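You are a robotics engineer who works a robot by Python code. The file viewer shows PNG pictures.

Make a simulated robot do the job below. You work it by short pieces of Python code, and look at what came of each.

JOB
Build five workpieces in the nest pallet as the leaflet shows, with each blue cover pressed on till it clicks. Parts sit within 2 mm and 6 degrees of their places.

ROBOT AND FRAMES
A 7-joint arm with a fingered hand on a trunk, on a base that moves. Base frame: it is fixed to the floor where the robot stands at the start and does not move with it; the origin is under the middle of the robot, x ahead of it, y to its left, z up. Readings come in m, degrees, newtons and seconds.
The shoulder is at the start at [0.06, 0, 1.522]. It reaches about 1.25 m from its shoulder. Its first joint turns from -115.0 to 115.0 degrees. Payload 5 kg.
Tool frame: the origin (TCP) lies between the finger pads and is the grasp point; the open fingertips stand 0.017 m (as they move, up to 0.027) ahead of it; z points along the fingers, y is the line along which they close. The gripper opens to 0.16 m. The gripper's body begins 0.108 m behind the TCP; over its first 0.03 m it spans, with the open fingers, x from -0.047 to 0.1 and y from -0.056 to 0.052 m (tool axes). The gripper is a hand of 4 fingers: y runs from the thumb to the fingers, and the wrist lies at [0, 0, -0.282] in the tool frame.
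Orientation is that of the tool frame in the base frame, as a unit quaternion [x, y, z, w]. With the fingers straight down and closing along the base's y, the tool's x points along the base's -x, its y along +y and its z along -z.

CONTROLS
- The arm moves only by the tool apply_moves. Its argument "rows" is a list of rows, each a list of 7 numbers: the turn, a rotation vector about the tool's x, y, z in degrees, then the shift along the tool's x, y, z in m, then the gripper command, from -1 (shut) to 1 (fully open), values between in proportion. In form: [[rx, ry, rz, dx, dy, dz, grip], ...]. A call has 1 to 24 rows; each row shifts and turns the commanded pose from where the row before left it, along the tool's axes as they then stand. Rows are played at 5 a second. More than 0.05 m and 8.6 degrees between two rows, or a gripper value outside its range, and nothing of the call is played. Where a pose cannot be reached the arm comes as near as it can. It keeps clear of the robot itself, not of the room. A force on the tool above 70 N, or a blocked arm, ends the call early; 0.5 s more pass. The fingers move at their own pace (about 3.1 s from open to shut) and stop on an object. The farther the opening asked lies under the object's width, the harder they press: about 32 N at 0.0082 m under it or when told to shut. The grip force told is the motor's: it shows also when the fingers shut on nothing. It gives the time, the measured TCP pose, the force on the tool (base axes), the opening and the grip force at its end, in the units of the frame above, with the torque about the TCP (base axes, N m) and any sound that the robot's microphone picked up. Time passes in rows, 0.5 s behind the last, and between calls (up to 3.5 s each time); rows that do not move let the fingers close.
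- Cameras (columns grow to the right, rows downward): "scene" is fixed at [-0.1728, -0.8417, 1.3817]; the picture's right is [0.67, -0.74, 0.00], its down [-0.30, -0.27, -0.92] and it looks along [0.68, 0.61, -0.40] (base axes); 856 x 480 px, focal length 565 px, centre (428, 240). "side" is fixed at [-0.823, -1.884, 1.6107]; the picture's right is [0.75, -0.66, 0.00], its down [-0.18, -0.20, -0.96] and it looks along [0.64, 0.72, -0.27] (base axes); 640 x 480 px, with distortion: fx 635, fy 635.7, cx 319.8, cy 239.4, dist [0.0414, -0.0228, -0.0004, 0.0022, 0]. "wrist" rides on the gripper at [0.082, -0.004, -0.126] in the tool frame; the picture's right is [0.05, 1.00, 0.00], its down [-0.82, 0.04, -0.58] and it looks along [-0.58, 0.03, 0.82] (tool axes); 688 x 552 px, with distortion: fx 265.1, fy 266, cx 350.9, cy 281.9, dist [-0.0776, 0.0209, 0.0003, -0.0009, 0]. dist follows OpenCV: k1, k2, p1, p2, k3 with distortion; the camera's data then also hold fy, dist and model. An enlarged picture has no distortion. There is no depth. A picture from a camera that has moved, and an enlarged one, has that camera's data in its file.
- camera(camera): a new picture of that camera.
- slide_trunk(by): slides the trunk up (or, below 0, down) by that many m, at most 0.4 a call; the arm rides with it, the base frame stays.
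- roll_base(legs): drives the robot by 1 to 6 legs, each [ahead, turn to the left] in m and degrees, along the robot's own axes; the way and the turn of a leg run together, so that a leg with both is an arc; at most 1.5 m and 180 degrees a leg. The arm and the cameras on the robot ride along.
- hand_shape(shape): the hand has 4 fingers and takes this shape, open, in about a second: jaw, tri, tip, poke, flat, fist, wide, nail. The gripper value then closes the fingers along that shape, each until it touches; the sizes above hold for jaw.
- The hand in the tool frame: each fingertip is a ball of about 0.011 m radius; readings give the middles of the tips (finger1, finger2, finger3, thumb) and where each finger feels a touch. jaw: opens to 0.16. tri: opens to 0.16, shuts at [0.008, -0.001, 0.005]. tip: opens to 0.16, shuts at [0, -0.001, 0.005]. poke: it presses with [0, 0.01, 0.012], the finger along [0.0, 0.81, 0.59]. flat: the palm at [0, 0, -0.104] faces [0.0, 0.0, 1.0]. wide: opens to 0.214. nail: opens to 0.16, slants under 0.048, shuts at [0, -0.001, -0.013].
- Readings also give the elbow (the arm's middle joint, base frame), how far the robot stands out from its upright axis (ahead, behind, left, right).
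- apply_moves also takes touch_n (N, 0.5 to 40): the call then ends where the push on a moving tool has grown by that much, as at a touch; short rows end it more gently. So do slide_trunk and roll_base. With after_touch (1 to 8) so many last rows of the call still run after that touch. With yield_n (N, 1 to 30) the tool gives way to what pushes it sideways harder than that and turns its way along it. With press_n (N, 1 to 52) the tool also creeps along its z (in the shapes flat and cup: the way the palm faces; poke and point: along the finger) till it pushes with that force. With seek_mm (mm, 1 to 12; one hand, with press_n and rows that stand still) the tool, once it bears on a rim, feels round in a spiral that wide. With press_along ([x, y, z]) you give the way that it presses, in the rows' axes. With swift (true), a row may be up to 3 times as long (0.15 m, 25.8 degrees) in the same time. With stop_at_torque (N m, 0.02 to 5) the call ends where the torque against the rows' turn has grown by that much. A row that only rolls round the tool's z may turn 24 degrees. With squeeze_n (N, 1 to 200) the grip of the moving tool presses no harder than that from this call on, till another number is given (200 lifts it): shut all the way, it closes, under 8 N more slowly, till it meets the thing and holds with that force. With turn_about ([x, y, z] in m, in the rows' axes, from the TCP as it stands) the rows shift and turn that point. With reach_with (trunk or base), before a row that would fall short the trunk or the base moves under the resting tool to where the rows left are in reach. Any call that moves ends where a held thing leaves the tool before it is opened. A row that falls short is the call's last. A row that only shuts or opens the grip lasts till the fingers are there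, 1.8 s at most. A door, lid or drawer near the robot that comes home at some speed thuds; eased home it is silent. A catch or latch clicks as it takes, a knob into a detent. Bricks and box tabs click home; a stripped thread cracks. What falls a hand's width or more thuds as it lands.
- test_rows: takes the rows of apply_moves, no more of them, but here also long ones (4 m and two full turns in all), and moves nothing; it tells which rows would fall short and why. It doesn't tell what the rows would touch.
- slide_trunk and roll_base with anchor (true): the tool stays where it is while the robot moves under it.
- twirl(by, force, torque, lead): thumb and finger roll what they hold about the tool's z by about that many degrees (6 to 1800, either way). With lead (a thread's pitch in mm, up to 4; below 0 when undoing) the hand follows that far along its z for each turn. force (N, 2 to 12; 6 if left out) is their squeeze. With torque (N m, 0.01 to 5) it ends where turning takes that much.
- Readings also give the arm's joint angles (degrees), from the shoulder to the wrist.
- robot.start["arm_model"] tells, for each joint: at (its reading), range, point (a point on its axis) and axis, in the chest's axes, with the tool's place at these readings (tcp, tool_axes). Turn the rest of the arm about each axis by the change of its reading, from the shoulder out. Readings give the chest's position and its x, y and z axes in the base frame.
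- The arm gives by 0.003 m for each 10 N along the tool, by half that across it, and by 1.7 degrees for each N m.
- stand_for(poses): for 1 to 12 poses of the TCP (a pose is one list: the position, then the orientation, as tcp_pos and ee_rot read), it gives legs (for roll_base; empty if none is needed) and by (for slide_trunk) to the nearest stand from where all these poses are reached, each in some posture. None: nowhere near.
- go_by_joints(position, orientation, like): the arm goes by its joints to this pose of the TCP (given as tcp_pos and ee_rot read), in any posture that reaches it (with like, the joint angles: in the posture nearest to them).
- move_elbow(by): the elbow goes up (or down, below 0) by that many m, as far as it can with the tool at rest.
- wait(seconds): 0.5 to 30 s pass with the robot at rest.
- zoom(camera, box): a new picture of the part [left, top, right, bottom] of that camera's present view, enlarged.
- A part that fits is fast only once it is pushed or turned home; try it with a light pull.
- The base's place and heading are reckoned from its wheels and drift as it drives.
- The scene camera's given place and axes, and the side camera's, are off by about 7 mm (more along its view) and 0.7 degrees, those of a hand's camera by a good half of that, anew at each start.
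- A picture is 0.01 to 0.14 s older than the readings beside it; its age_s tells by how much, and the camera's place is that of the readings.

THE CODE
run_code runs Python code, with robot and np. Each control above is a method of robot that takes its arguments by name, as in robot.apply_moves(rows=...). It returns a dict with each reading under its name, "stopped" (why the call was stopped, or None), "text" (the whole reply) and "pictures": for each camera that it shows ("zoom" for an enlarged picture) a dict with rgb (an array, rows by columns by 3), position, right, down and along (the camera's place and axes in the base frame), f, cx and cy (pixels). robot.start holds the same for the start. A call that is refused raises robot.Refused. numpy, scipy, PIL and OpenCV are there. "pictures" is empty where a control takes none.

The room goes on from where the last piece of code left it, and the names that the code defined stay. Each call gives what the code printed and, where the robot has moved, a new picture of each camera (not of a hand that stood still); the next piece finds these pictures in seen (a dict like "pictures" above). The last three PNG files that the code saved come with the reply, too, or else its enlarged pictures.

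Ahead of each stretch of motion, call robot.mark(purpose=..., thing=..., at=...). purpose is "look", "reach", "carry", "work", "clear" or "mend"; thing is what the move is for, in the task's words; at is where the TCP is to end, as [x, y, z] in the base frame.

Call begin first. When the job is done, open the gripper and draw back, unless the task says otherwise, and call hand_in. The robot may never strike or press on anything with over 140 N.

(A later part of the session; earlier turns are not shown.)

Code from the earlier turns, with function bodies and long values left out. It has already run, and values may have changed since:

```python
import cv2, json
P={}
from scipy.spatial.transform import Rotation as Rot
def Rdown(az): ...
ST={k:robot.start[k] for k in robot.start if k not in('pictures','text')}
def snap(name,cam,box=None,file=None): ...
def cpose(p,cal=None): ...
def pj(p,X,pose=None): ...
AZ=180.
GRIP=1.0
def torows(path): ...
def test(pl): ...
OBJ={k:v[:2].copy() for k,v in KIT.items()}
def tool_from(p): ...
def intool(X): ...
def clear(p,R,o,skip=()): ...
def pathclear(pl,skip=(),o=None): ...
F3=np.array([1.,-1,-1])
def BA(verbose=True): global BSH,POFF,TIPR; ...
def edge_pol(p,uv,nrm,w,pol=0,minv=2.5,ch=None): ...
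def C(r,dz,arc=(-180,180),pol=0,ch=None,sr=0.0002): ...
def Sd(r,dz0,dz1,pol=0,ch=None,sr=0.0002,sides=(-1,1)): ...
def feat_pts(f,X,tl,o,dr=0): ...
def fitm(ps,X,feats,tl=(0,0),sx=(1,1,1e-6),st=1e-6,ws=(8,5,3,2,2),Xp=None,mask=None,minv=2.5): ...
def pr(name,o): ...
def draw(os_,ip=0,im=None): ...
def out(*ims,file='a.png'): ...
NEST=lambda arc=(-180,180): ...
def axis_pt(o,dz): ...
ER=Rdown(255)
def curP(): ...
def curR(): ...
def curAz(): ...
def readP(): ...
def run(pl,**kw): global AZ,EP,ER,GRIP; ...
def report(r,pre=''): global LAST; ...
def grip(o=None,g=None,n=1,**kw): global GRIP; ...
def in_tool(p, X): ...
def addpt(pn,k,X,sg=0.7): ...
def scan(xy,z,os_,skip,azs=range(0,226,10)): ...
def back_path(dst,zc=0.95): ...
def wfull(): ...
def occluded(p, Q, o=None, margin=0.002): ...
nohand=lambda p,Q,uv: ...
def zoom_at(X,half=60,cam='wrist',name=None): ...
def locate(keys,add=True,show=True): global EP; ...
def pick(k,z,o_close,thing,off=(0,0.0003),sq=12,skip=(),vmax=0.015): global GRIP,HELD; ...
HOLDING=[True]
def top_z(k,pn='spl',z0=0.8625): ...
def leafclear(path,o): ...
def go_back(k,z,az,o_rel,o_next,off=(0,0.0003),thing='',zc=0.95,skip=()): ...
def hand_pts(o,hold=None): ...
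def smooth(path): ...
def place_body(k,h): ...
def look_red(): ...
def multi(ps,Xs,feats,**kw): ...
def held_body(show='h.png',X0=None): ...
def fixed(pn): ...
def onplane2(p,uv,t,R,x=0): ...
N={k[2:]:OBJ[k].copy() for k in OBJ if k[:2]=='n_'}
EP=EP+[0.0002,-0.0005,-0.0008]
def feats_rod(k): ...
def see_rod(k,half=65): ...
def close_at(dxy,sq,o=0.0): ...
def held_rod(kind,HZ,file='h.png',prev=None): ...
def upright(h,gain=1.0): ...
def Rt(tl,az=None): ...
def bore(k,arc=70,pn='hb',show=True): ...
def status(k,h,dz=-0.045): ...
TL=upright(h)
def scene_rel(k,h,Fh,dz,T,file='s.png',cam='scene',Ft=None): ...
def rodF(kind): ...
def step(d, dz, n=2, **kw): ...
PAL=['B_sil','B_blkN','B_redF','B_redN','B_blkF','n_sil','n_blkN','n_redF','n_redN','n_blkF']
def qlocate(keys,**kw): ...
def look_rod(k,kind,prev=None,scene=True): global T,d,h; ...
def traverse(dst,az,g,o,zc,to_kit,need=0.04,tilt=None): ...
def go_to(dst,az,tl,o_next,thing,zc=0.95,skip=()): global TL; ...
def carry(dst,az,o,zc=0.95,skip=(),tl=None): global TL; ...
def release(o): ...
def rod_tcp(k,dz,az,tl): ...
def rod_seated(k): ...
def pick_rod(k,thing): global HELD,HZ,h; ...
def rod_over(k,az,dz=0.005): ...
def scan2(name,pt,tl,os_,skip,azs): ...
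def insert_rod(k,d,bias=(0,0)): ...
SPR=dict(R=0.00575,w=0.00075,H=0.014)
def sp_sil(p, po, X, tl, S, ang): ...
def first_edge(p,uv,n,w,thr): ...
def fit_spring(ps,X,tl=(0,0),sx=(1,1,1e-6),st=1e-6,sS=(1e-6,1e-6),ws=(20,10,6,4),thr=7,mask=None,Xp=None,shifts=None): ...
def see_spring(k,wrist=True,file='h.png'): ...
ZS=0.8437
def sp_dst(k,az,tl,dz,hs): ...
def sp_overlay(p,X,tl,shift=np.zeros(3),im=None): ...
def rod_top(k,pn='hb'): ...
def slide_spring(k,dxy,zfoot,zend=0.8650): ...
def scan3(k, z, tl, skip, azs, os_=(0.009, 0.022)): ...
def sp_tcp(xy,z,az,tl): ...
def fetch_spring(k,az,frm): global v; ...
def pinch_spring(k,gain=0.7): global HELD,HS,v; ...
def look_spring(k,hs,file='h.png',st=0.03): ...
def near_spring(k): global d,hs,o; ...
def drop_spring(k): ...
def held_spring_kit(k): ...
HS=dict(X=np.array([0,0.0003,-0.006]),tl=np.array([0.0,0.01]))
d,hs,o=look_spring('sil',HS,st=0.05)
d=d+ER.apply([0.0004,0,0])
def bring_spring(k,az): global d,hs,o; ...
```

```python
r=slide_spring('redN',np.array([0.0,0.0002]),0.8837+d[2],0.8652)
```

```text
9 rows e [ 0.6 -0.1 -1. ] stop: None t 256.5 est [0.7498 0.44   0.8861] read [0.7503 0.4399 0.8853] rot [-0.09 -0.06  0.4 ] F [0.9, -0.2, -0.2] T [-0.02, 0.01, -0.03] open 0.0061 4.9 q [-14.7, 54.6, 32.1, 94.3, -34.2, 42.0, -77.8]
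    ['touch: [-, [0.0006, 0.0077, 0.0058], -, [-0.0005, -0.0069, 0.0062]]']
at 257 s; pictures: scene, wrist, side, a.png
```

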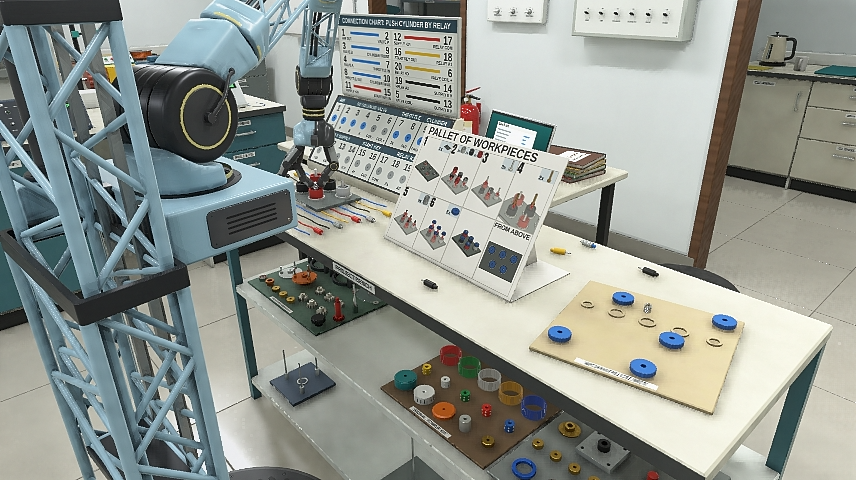

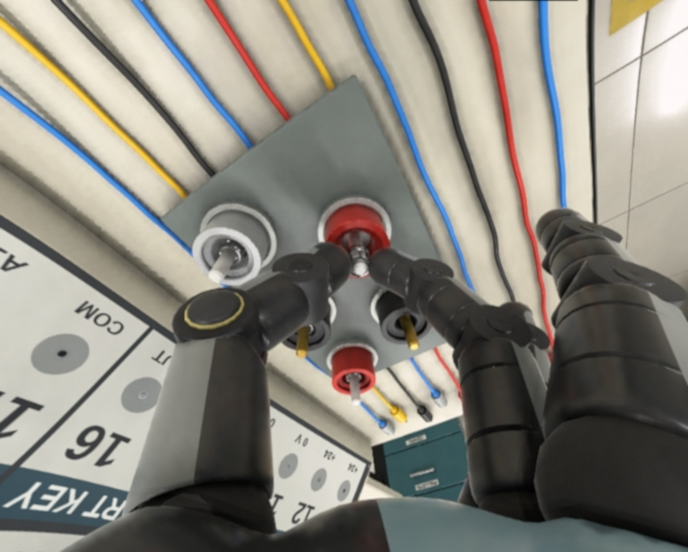

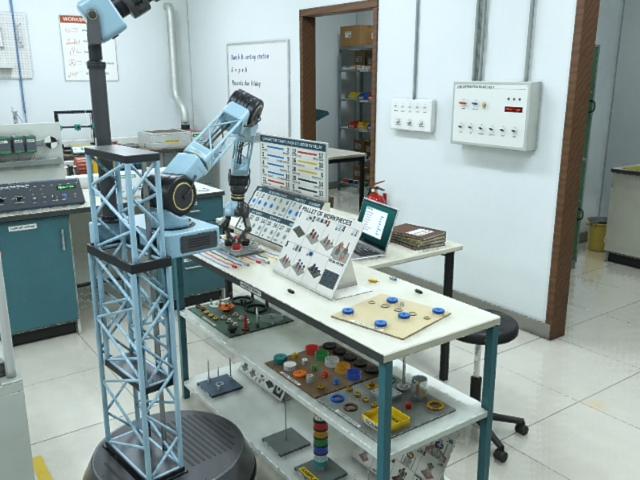

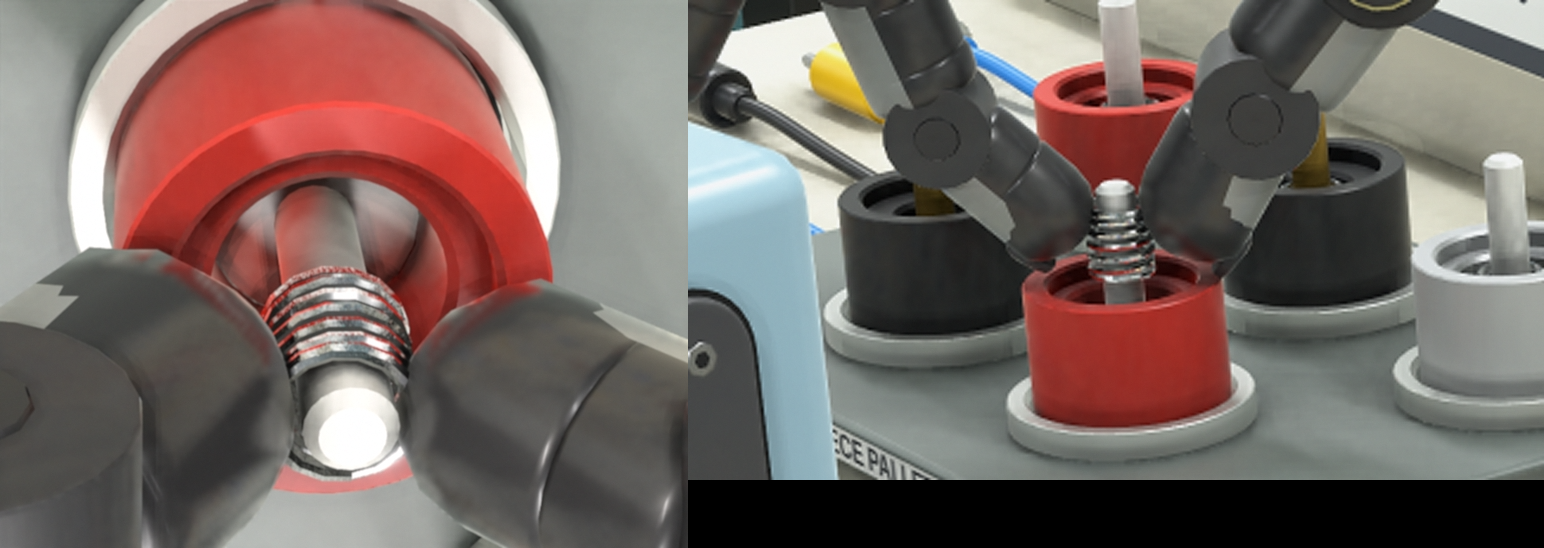

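```python
drop_spring('redN')
fetch_spring('sp5',212,'redN')
```

```text
grip stop: None t 258.1 est [0.7498 0.44   0.8861] read [0.7504 0.4398 0.8854] rot [-0.1  -0.08  0.41] F [-0.5, -0.3, 0.6] T [-0.06, 0.02, -0.01] open 0.0221 0.0 q [-14.6, 54.6, 32.1, 94.3, -34.1, 42.0, -77.8]
    ['mean force: [-0.24, -0.11, 0.22]']
    tips [[0.0301, 0.123, -0.0132], [-0.0004, 0.0215, 0.0064], [-0.0302, 0.1235, -0.0125], [-0.0001, -0.0247, 0.0041]]
path 1.15 via [0.66, 0.13] [0.59, -0.38] (0.18, 0.82) fixture clearance 0.0475
clearance (np.float64(12.7), 'sp5')
24 rows swift e [-0.9 -2.1 -1.1] stop: None t 263.4 est [ 0.7716 -0.5309  0.8686] read [ 0.7716 -0.5309  0.8686] rot [ 0.1  -0.33  0.15] F [0.7, -0.8, -0.6] T [0.02, 0.01, 0.0] open 0.0212 0.0 q [59.9, 62.2, 28.9, 76.9, -31.3, 52.3, -145.3]
2 marks; locate: est [ 0.7716 -0.5309  0.8686] -> [ 0.7712 -0.5315  0.8677] res [-0.
sp5 scene X [ 771.49 -529.05  843.7 ] tilt [-0. -0.] dr [ 5.97 14.2 ] sd [0.16 0.09 0.  ] [0. 0.] [(36, 45), (37, 45)]
sp5 wrist X [ 771.93 -529.3   843.7 ] tilt [-0.  0.] dr [ 5.97 14.2 ] sd [0.04 0.05 0.  ] [0. 0.] [(31, 47), (36, 43)]
  top in tool [-1.59  0.01 24.09]
  vs map [-0.  -0.4]
4 rows e [-0.6  0.7  1.1] stop: None t 264.7 est [ 0.7724 -0.5292  0.849 ] read [ 0.7718 -0.5286  0.85  ] rot [ 0.09 -0.22  0.1 ] F [-0.3, -0.3, 0.3] T [0.01, -0.01, -0.02] open 0.0212 0.1 q [59.4, 63.4, 28.4, 77.0, -31.7, 51.0, -144.9]
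1 marks; locate: est [ 0.7724 -0.5292  0.849 ] -> [ 0.7721 -0.5289  0.8487] res [ 0.
sp5 scene X [ 771.46 -529.1   843.7 ] tilt [-0. -0.] dr [ 5.97 14.2 ] sd [0.16 0.09 0.  ] [0. 0.] [(36, 45), (38, 45)]
sp5 wrist X [ 772.29 -530.09  843.7 ] tilt [-0.  0.] dr [ 5.97 14.2 ] sd [0.05 0.05 0.  ] [0. 0.] [(27, 47), (14, 43)]
  top in tool [ 0.48 -1.37  4.92]
[[0.0303, 0.122, -0.0122], [-0.0004, 0.0215, 0.0064], [-0.0302, 0.1235, -0.0125], [-0.0002, -0.0232, 0.0036]]
at 265 s; pictures: scene, wrist, side, a.png, h.png
```

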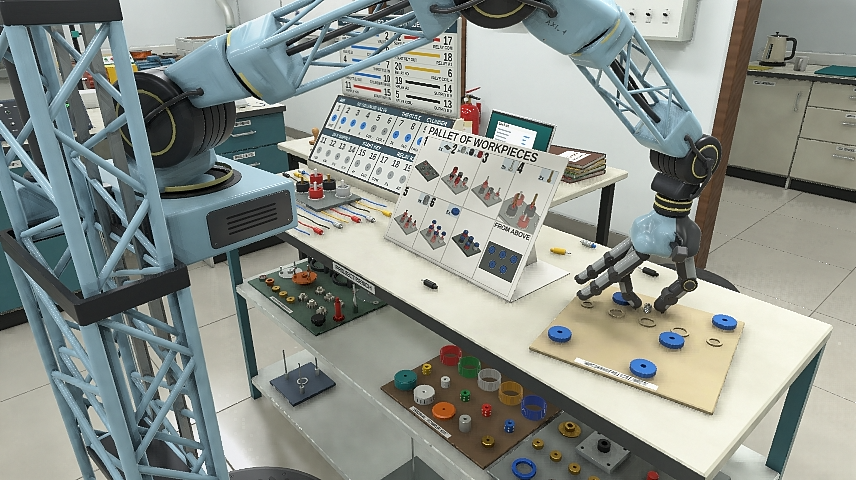

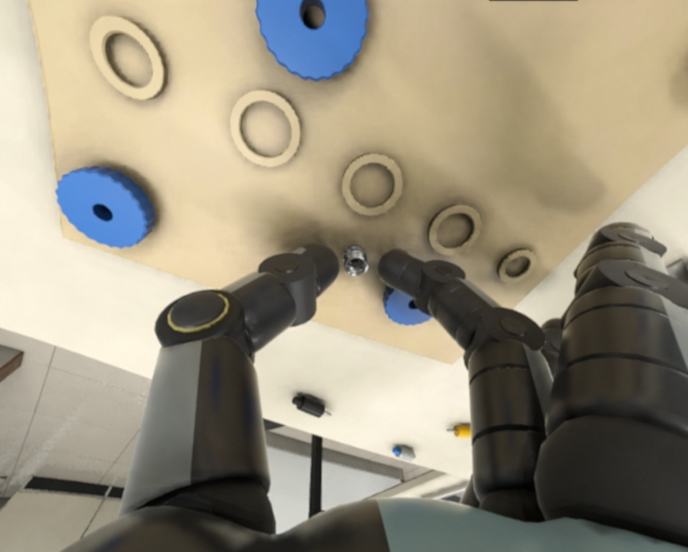

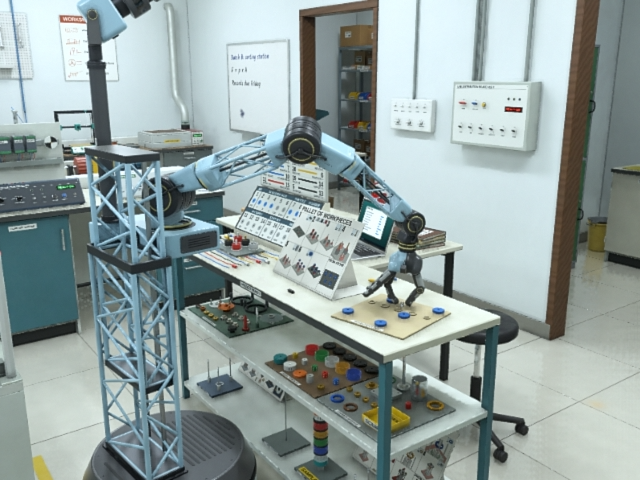

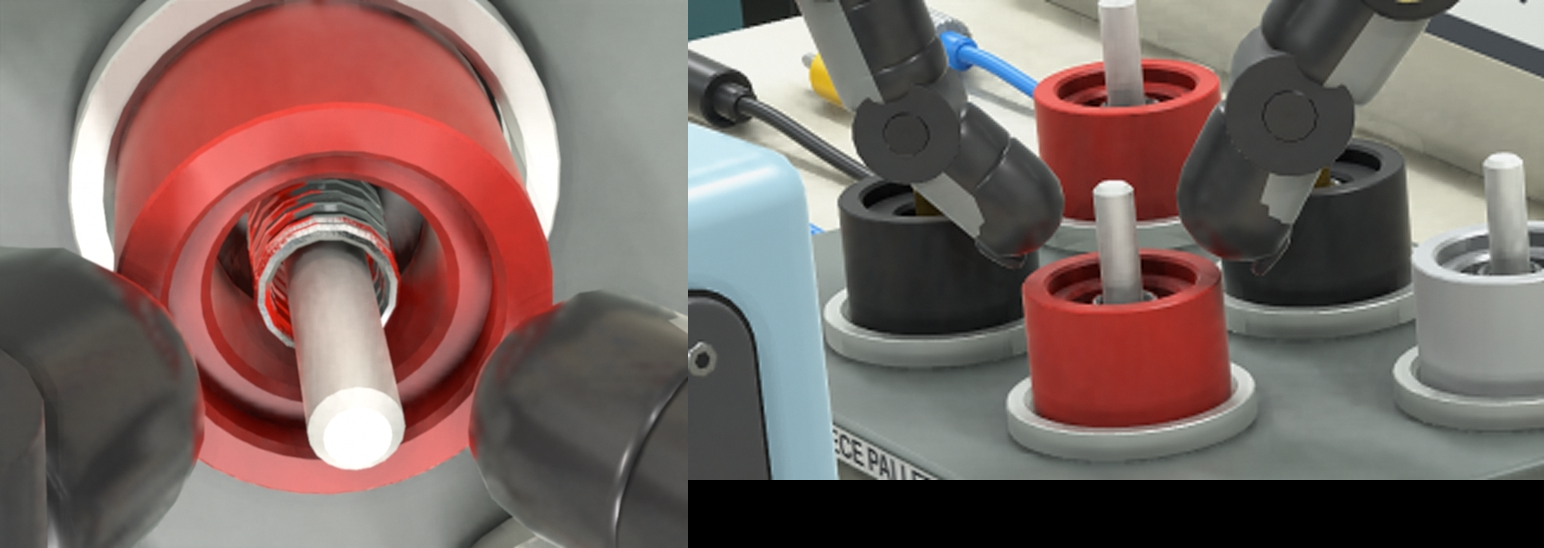

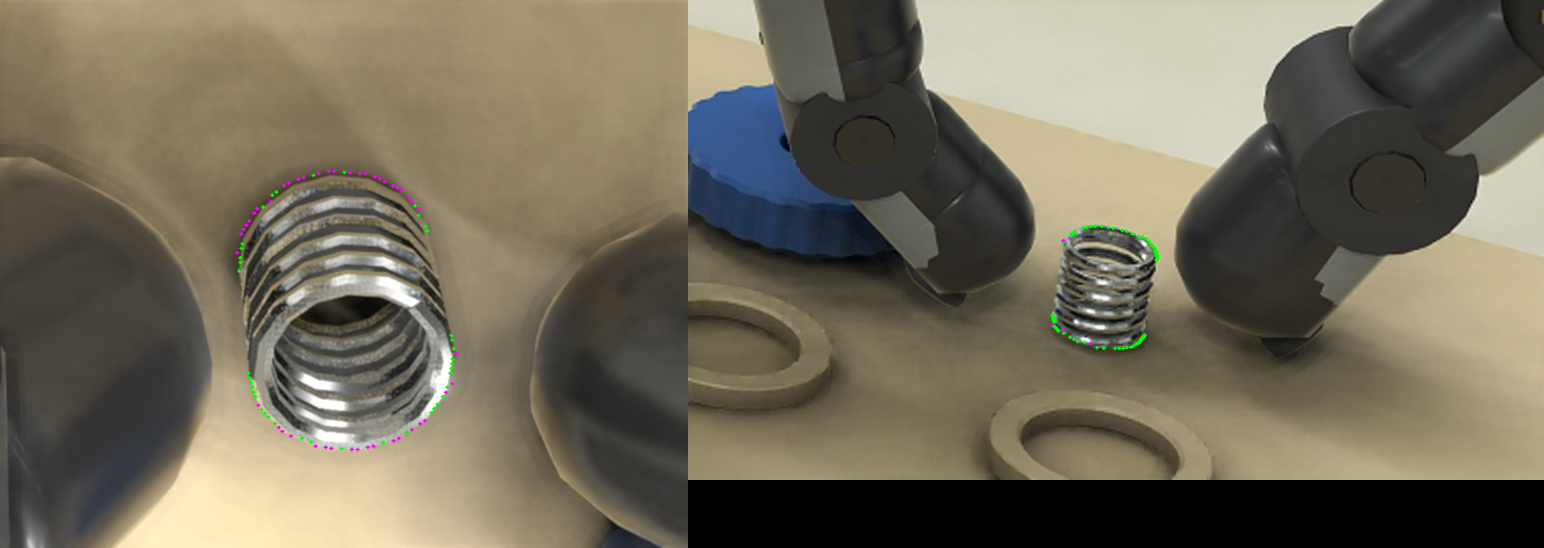

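```python
pinch_spring('sp5',0.7)
```

```text
trim [-0.08 -0.96 -0.06]
2 rows e [-1.2  1.3  2.2] stop: None t 265.9 est [ 0.7726 -0.5296  0.8489] read [ 0.7715 -0.5284  0.8509] rot [ 0.13 -0.31  0.11] F [-0.1, 0.4, 0.2] T [0.03, 0.01, 0.01] open 0.0096 4.6 q [59.5, 63.3, 28.4, 77.0, -31.7, 51.1, -144.9]
    ['touch: [-, [-0.0003, 0.0081, 0.0083], -, [-0.0007, -0.0063, 0.0073]]']
    tips [[0.0305, 0.1197, -0.0086], [0.0001, 0.0166, 0.0062], [-0.0295, 0.1204, -0.0104], [0.0004, -0.016, 0.0038]]
1 marks; locate: est [ 0.7726 -0.5296  0.8489] -> [ 0.7728 -0.5295  0.849 ] res [-0.
sp5 scene X [ 772.14 -528.65  843.7 ] tilt [-0.  0.] dr [ 5.97 14.2 ] sd [0.21 0.1  0.  ] [0. 0.] [(18, 45), (30, 45)]
sp5 wrist X [ 773.03 -529.98  843.7 ] tilt [0. 0.] dr [ 5.97 14.2 ] sd [0.05 0.06 0.  ] [0. 0.] [(9, 47), (30, 43)]
  top in tool [ 0.12 -0.85  5.23]
at 266 s; pictures: scene, wrist, side, h.png
```

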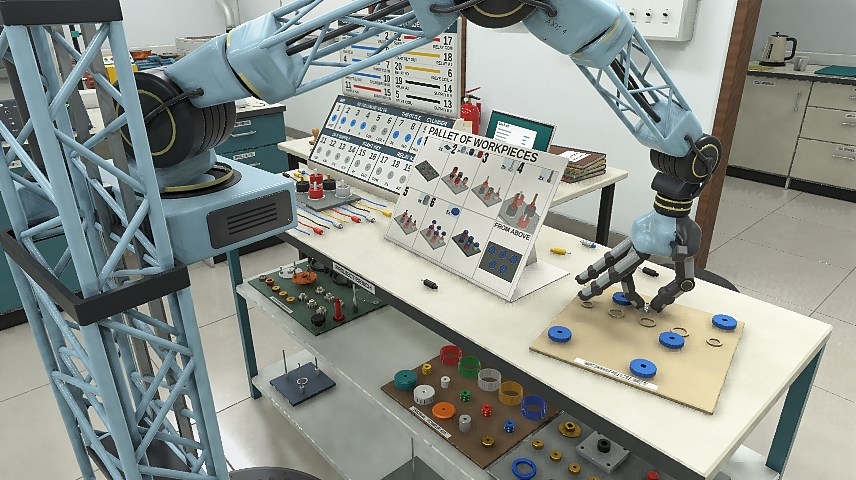

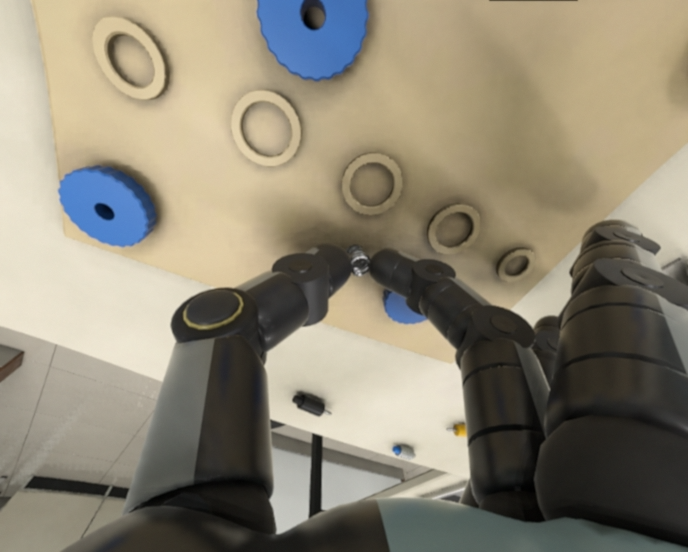

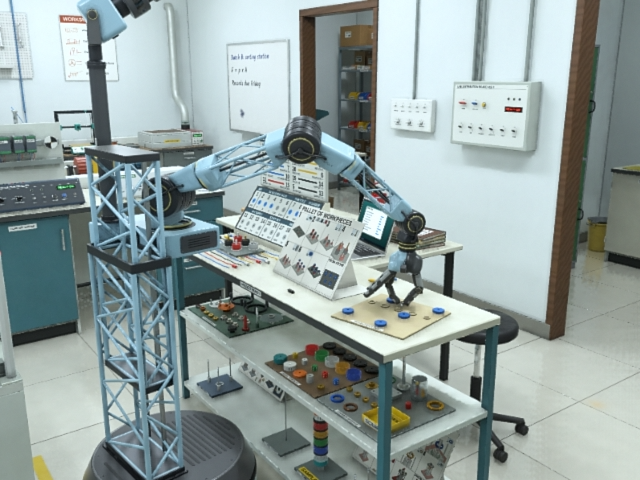

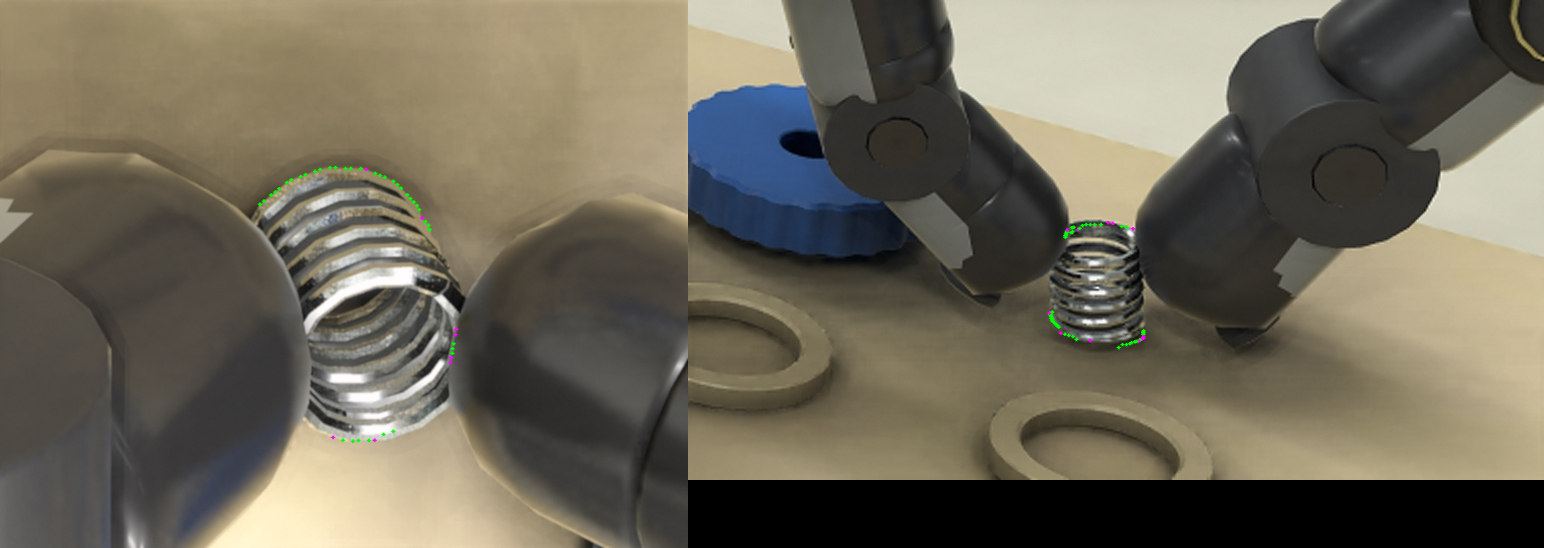

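```python
def held_spring_kit(k,dys=(-0.0015,0,0.001,0.002)):
    q=P[zoom_at(np.r_[OBJ[k],0.845],25,'scene')];wfull();p=P[zoom_at(np.r_[OBJ[k],0.837],40)];sh=tool_from(p)[0]-EP
    X=np.r_[OBJ[k],ZS+0.0005]
    os_=[fit_spring([p,q],X+ER.apply([dx,dy,0]),tl=np.cross([0,0,1],ER.apply([dx,dy,0]))[:2]/0.014,sx=(0.002,0.002,0.0008),st=0.1,ws=(8,6,4,3),thr=5,shifts=[sh,np.zeros(3)],mask=lambda pp,Q,uv:~occluded(pp,Q+(sh if pp['cam']=='wrist' else 0),margin=0.0005) if pp['cam']=='wrist' else (uv[:,1]>pj(pp,X)[1]+40)|(np.abs(uv[:,0]-pj(pp,X)[0]+10)<35)) for dy in dys for dx in(-0.0007,0.0003)]
    os_.sort(key=lambda o:-sum(a for a,b in o['n']))
    for o in os_: 
        a=Rot.from_rotvec(np.r_[o['tl'],0]).apply([0,0,1]);print(np.round(ER.inv().apply(o['X']-EP)*1000,2),'lean (heading axes) deg',np.round(np.degrees(Rdown(AZ).inv().apply(a)[:2]),1),[a for a,b in o['n']])
    o=os_[0];out(sp_overlay(p,o['X'],o['tl'],sh,draw(o,0)),sp_overlay(q,o['X'],o['tl'],np.zeros(3),draw(o,1)),file='h.png')
    ax=ER.inv().apply(Rot.from_rotvec(np.r_[o['tl'],0]).apply([0,0,1]))*F3
    return dict(X=ER.inv().apply(o['X']-EP)*F3,tl=np.array([-ax[1],ax[0]]))
hs=held_spring_kit('sp5',(0.0005,0.0012,0.002));print(hs,upright(hs))
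```

```text
[0.58 1.93 4.71] lean (heading axes) deg [-0.4  4.4] [14, 14, 10, 37]
[0.69 1.85 4.67] lean (heading axes) deg [0.1 4.1] [14, 15, 9, 37]
[0.04 0.49 5.21] lean (heading axes) deg [-1.2  1.8] [17, 14, 9, 20]
[-0.02  0.57  5.33] lean (heading axes) deg [-1.   2.4] [17, 16, 5, 22]
[0.94 1.61 5.02] lean (heading axes) deg [2.7 6.5] [19, 13, 9, 16]
[0.27 0.83 5.01] lean (heading axes) deg [-0.3  2.8] [14, 17, 8, 17]
{'X': array([ 0.0006, -0.0019, -0.0047]), 'tl': array([ 0.1385, -0.007 ])} [-7.935  -0.3988 -0.    ]
at 266 s; pictures: h.png
```

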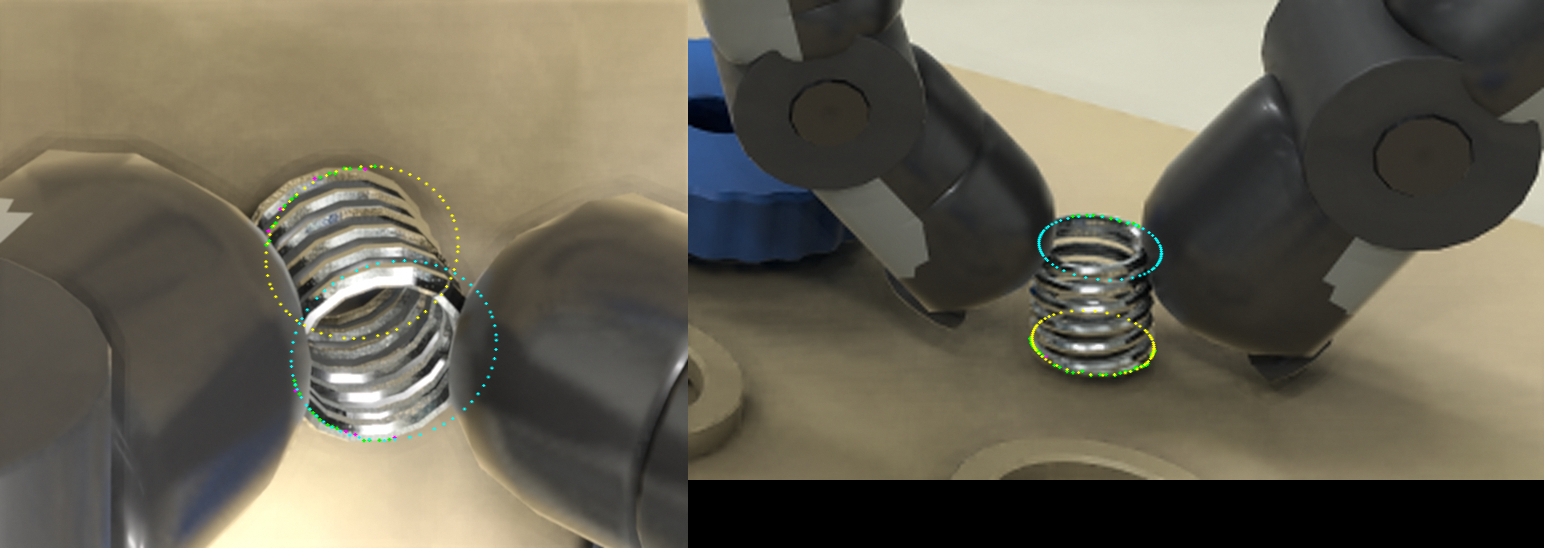

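```python
HS=dict(X=np.array([0.0003,-0.0009,-0.006]),tl=np.array([0.17,0.0]))
tl=np.array([-8.5,0,0])
dst=sp_dst('blkN',222,tl,0.008,HS)+[-0.0005,-0.002,0];r=carry(dst,222,0.009,tl=tl)
qlocate(PAL);d,hs,o=look_spring('blkN',HS,st=0.05)
```

```text
path 1.208 via [0.62, -0.38] [0.66, 0.13] (0.18, 0.82) fixture clearance 0.0414
clearance (np.float64(8.7), 'cov4')
24 rows swift e [2.5 0.5 1.8] stop: None t 271.2 est [0.7614 0.5146 0.9135] read [0.7615 0.5146 0.9135] rot [0.09 0.04 0.31] F [-0.1, 0.4, 0.7] T [0.0, 0.03, -0.03] open 0.002 5.3 q [-17.5, 57.3, 34.3, 84.6, -27.7, 47.4, -74.1]
    ['touch: [-, [0.0006, 0.0073, 0.017], -, [0.0004, -0.0035, 0.0099]]']
    tips [[0.0299, 0.1044, 0.0], [-0.0005, 0.0102, 0.0054], [-0.0295, 0.1111, -0.0032], [-0.0007, -0.0118, 0.0036]]
8 marks; locate: est [0.7614 0.5146 0.9135] -> [0.761  0.5152 0.9142] res [ 0.6  -0.
bore blkN X [758.34 516.77 863.6 ] tilt [-0. -0.] dr [-0.22  0.3   0.45] sd [0.05 0.07 0.  ] [0. 0.] [(27, 50), (22, 35), (18, 27)]
    [760.  516.2 908.4] [-1.1 -2.8] [0, 13, 0, 40]
    [760.  516.1 908.4] [-1.1 -2.4] [0, 10, 0, 40]
    [760.1 517.5 907.4] [-1.1 -3.5] [0, 11, 0, 36]
scene shift [ 0.2 -0.1 -0. ] [(28, 42), (29, 30), (28, 28), (21, 28)]
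foot-rod mm [ 2.39 -0.98 10.49] tool [ -1.12  -0.75 -10.72] top in tool [0.08 0.48 6.01]
at 271 s; pictures: scene, wrist, side, h.png
```

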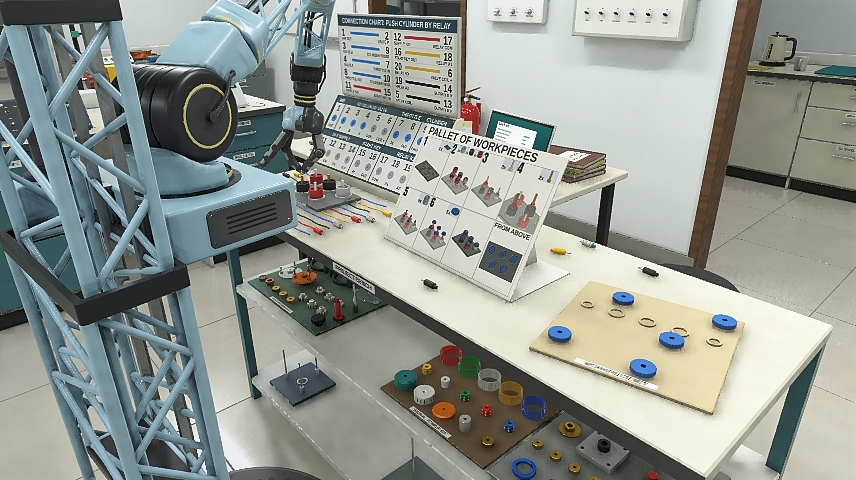

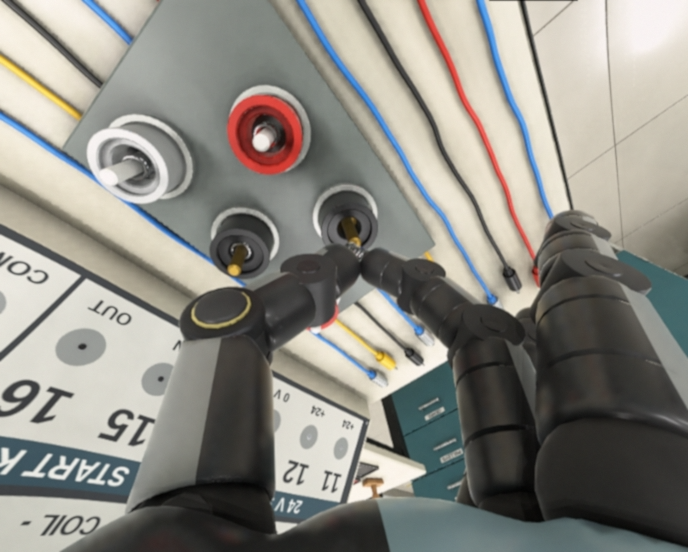

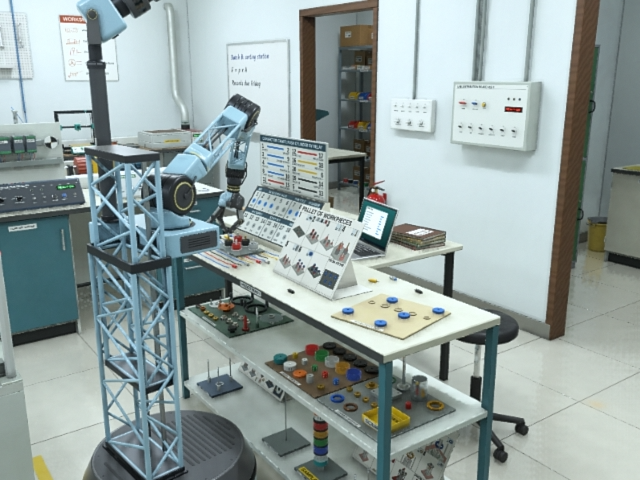

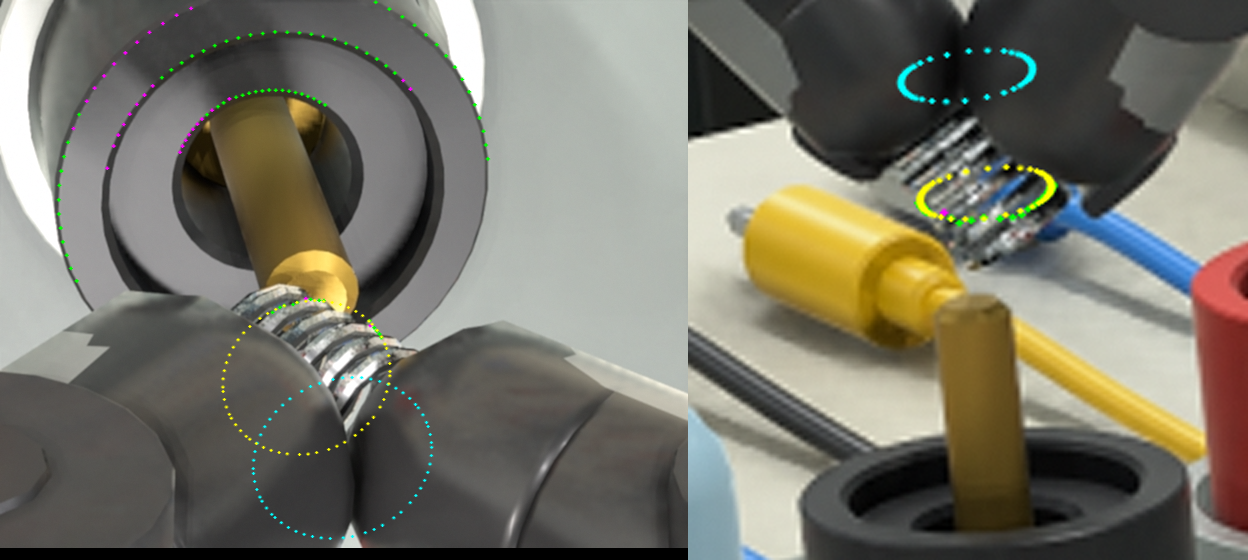

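```python
k='blkN'
q=P[zoom_at(np.r_[N[k],0.895],14,'scene','m_s')];s_=P[zoom_at(np.r_[N[k],0.895],12,'side','m_d')];snap('m_w','wrist',[336,232,380,267]);p=P['m_w']
sh=tool_from(p)[0]-EP;print(EP,ST['fingertips'])
def sp_lines(p,X,tl,shift,im=None):
    im=p['rgb'].copy() if im is None else im;po=cpose(p);po=(po[0]-shift,po[1]);A=Rot.from_rotvec([tl[0],tl[1],0]).as_matrix()
    (t_,b_),n=sp_sil(p,po,X,tl,SPR,np.radians(np.arange(0,360,5.)))
    for r_,c in((t_,(0,255,255)),(b_,(255,0,255))):
        for u in r_[0]: cv2.circle(im,(int((u[0]-0.5)*8),int((u[1]-0.5)*8)),10,c,-1,cv2.LINE_AA,3)
    return im
def guess(top,th,ph=0):
    a=Rot.from_rotvec([0,np.radians(-ph),0]).apply([0,np.sin(np.radians(th)),-np.cos(np.radians(th))]);a=ER.apply(a);c=np.cross([0,0,1],a)
    return EP+ER.apply(top),(c/np.linalg.norm(c)*np.arccos(a[2]))[:2]
X,tl=guess([0.0003,0.0025,0.0128],40)
sh2=np.array([0.0002,-0.0001,0])
out(sp_lines(p,X,tl,sh),sp_lines(q,X,tl,sh2));out(p['rgb'],q['rgb'],file='b.png');out(s_['rgb'],file='c.png')
```

```text
[0.761  0.5152 0.9142] [[0.0299, 0.1044, 0.0], [-0.0005, 0.0102, 0.0054], [-0.0295, 0.1111, -0.0032], [-0.0007, -0.0118, 0.0036]]
at 271 s; pictures: a.png, b.png, c.png
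```

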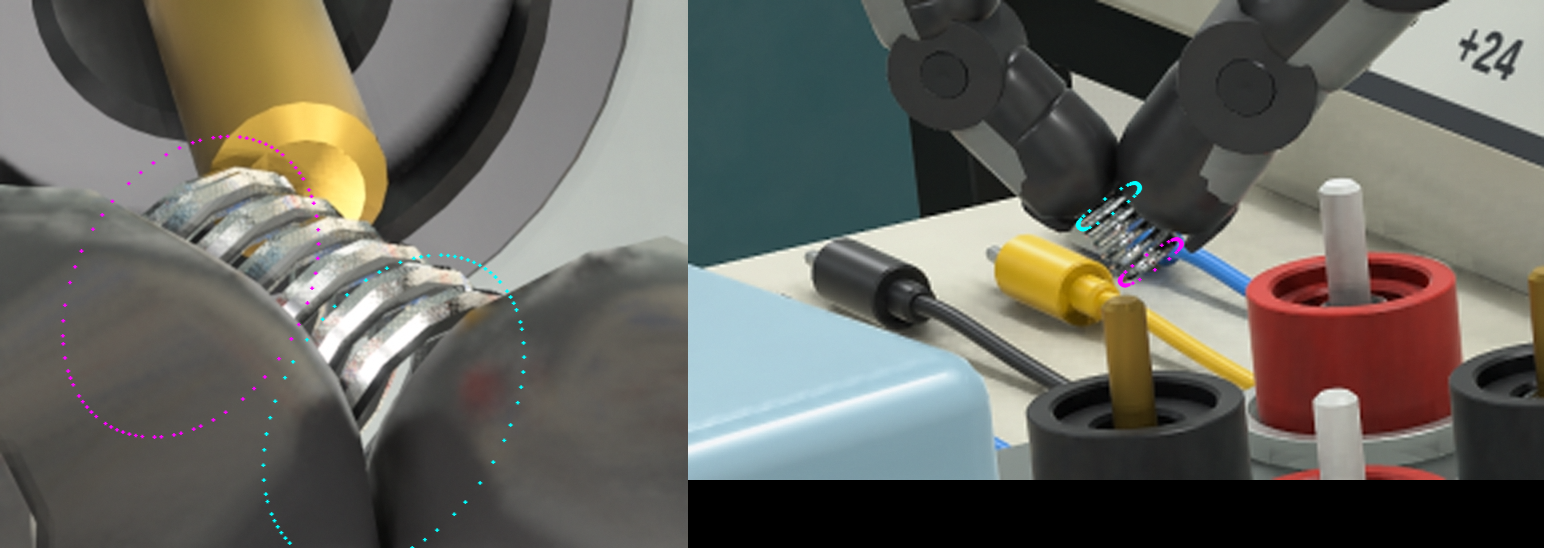

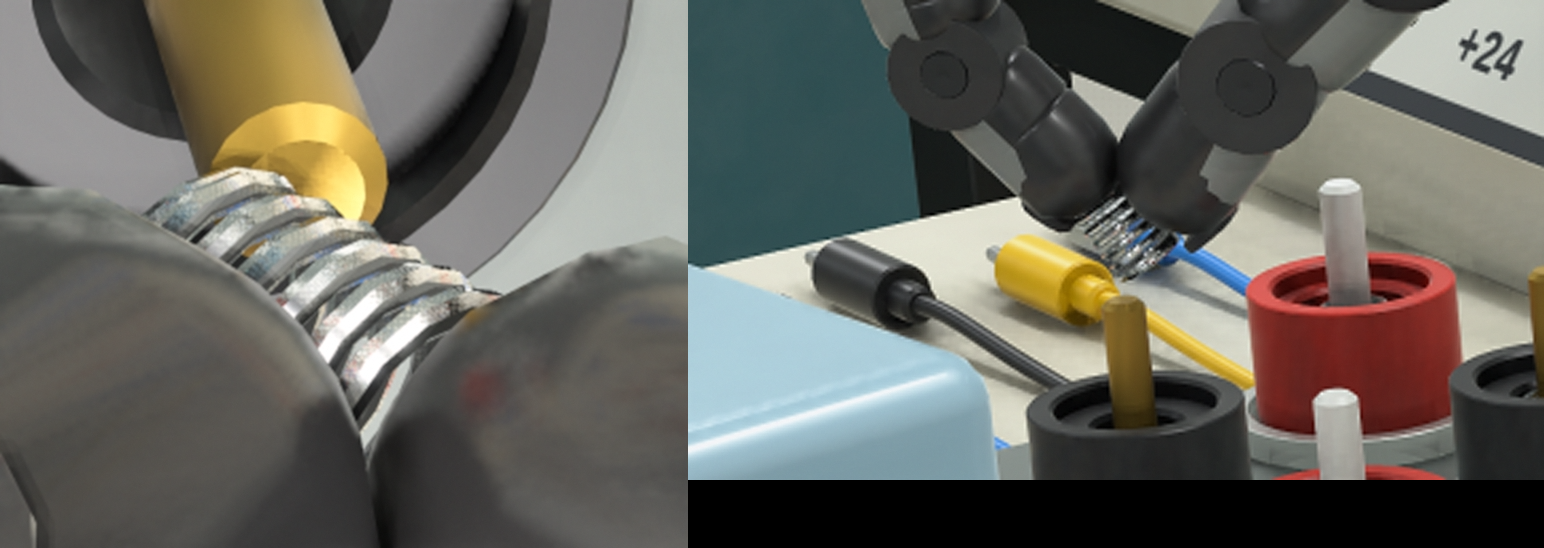

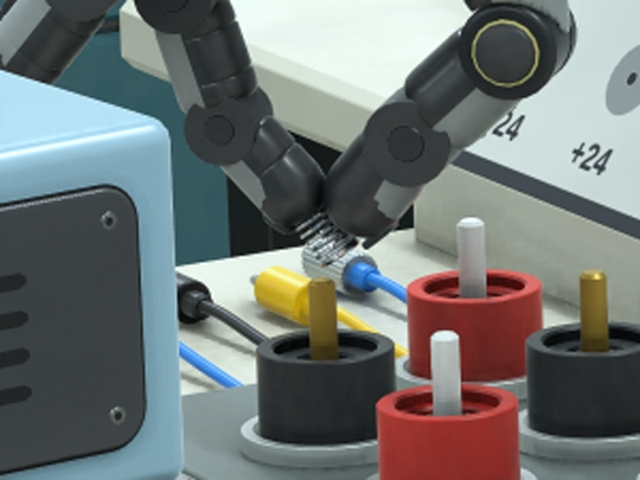

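```python
def big(p,box,s):
    l,t,r,b=box;q=dict(p);q['rgb']=cv2.resize(p['rgb'][t:b,l:r],None,fx=s,fy=s,interpolation=cv2.INTER_CUBIC);q['f']=p['f']*s;q['cx']=(p['cx']-l)*s;q['cy']=(p['cy']-t)*s;q.pop('g',None);return q
qb=big(q,(350,160,520,310),4)
ims=[]
X,tl=guess([-0.0008,0.0038,0.0130],43)
out(sp_lines(p,X,tl,sh),sp_lines(qb,X,tl,sh2));out(qb['rgb'],big(s_,(280,190,390,300),5)['rgb'],file='b.png')
```

```text
at 271 s; pictures: a.png, b.png
```

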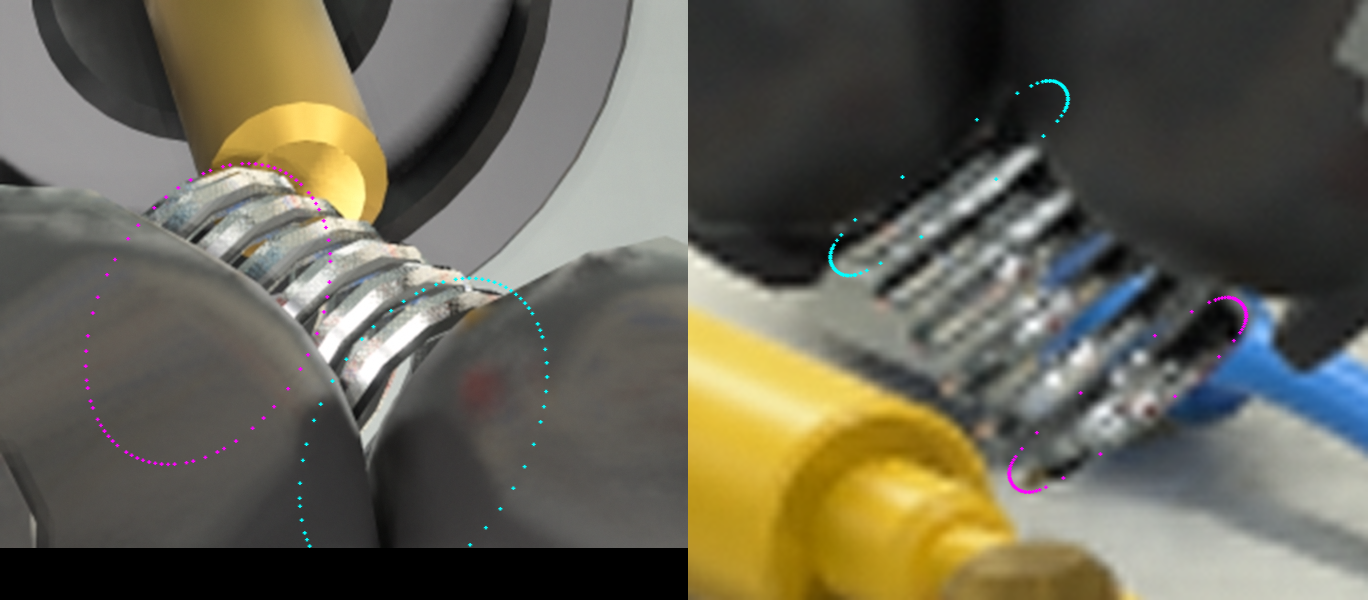

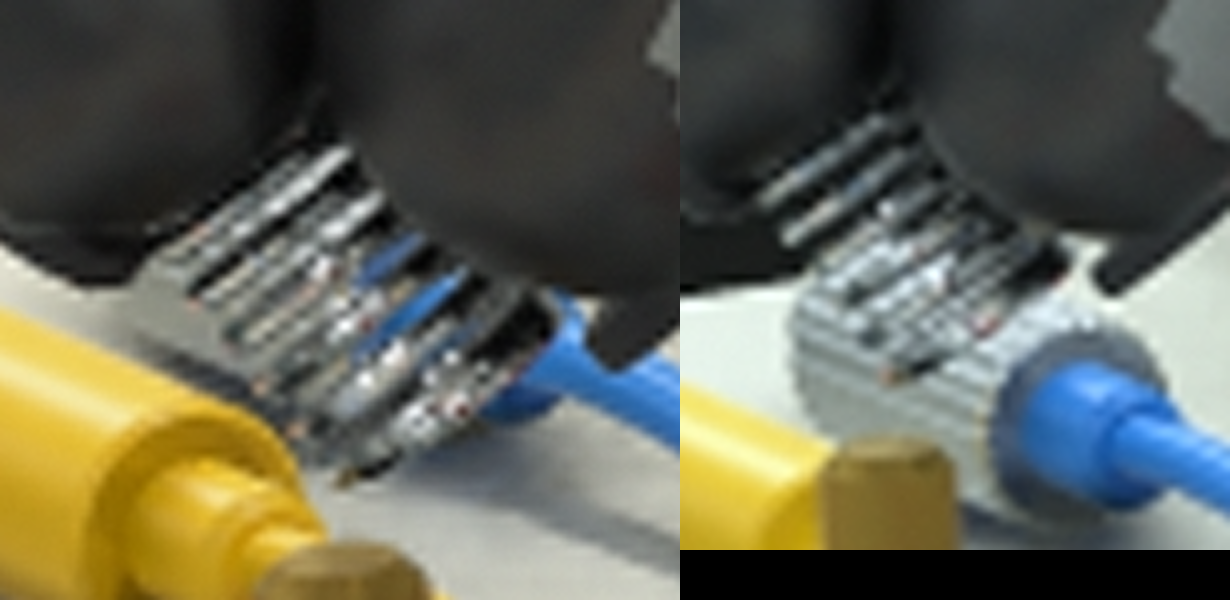

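```python
def tool_spring(top,th,ph=0):
    a=Rot.from_rotvec([0,np.radians(-ph),0]).apply([0,np.sin(np.radians(th)),-np.cos(np.radians(th))]);return np.array(top),a
TOP,AX=tool_spring([-0.0009,0.0037,0.0130],43);FOOT=TOP-AX*SPR['H'];print(FOOT,EP+ER.apply(FOOT))
HOLDING[0]=True
for tx in(-33,-38,-43):
    for az in(195,203,210,222):
        R=Rt([tx,0,0],az);res=[]
        for zf in(0.892,0.875):
            t=np.r_[N['blkN'],zf]-R.apply(FOOT);res.append(clear(t,R,0.0,['R_blkN','B_blkN']));
        res.append(clear(t,R,0.012,['R_blkN']));print(tx,az,res)
```

```text
[-0.0009 -0.006   0.0234] [0.7633 0.514  0.8902]
-33 195 [(np.float64(30.9), 'R_redN'), (np.float64(17.6), 'R_redN'), (np.float64(2.0), 'B_blkN')]
-33 203 [(np.float64(35.5), 'R_redN'), (np.float64(24.5), 'R_redN'), (np.float64(2.0), 'B_blkN')]
-33 210 [(np.float64(33.6), 'R_blkF'), (np.float64(21.1), 'R_blkF'), (np.float64(2.0), 'B_blkN')]
-33 222 [(np.float64(27.4), 'R_blkF'), (np.float64(12.0), 'R_blkF'), (np.float64(2.0), 'B_blkN')]
-38 195 [(np.float64(26.0), 'R_redN'), (np.float64(13.6), 'R_redN'), (np.float64(0.3), 'B_blkN')]
-38 203 [(np.float64(31.5), 'R_redN'), (np.float64(21.6), 'R_redN'), (np.float64(0.3), 'B_blkN')]
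-38 210 [(np.float64(28.8), 'R_blkF'), (np.float64(17.4), 'R_blkF'), (np.float64(0.3), 'B_blkN')]
-38 222 [(np.float64(21.4), 'R_blkF'), (np.float64(6.5), 'R_blkF'), (np.float64(0.3), 'B_blkN')]
-43 195 [(np.float64(21.1), 'R_redN'), (np.float64(10.4), 'R_redN'), (np.float64(-1.3), 'B_blkN')]
-43 203 [(np.float64(27.7), 'R_redN'), (np.float64(19.3), 'R_redN'), (np.float64(-1.3), 'B_blkN')]
-43 210 [(np.float64(24.1), 'R_blkF'), (np.float64(14.5), 'R_blkF'), (np.float64(-1.3), 'B_blkN')]
-43 222 [(np.float64(15.4), 'R_blkF'), (np.float64(1.5), 'R_blkF'), (np.float64(-1.3), 'B_blkN')]
at 271 s; pictures: none, as the robot has not moved
```

```python
def pivot_path(az1,tl1,pt,dst,n,lift=0.002):
    f0=EP+ER.apply(pt);path=[];k=np.arange(n)+0.5;v=np.minimum(1,np.minimum(k,n-k)/2);u=np.cumsum(v)/v.sum()
    for i,s in enumerate(u):
        R=Rt(TL+(np.array(tl1)-TL)*s,AZ+(az1-AZ)*s);f=f0+(dst-f0)*s+[0,0,lift*np.sin(np.pi*(i+1)/n)]
        path.append((f-R.apply(pt),R,GRIP))
    return path,az1
pl=pivot_path(214,[-38,0,0],FOOT,np.r_[N['blkN'],0.8915],7,0.003)
print(np.round(torows(pl[0]),4));test(pl);print(pathclear(pl,['B_blkN'],0.0))
```

```text
[[-1.475  -0.0642  0.3948  0.0001 -0.0001 -0.0015 -1.    ]
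 [-4.4248 -0.2534  1.1732  0.0003 -0.0008 -0.0015 -1.    ]
 [-5.8996 -0.4773  1.5279  0.0004 -0.0011 -0.001  -1.    ]
 [-5.8996 -0.6319  1.4707  0.0005 -0.0013 -0.0003 -1.    ]
 [-5.8996 -0.7797  1.398   0.0006 -0.0016  0.0003 -1.    ]
 [-4.4248 -0.6766  0.9914  0.0005 -0.0016  0.0008 -1.    ]
 [-1.475  -0.2422  0.3184  0.0002 -0.0011  0.001  -1.    ]]
every row is in reach
fingertips at the last pose, as now bent (base frame): [[0.693, 0.56, 0.977], [0.757, 0.518, 0.913], [0.741, 0.596, 0.983], [0.768, 0.502, 0.902]]
((np.float64(7.8), 'R_blkN'), None)
at 271 s; pictures: scene, wrist, side
```

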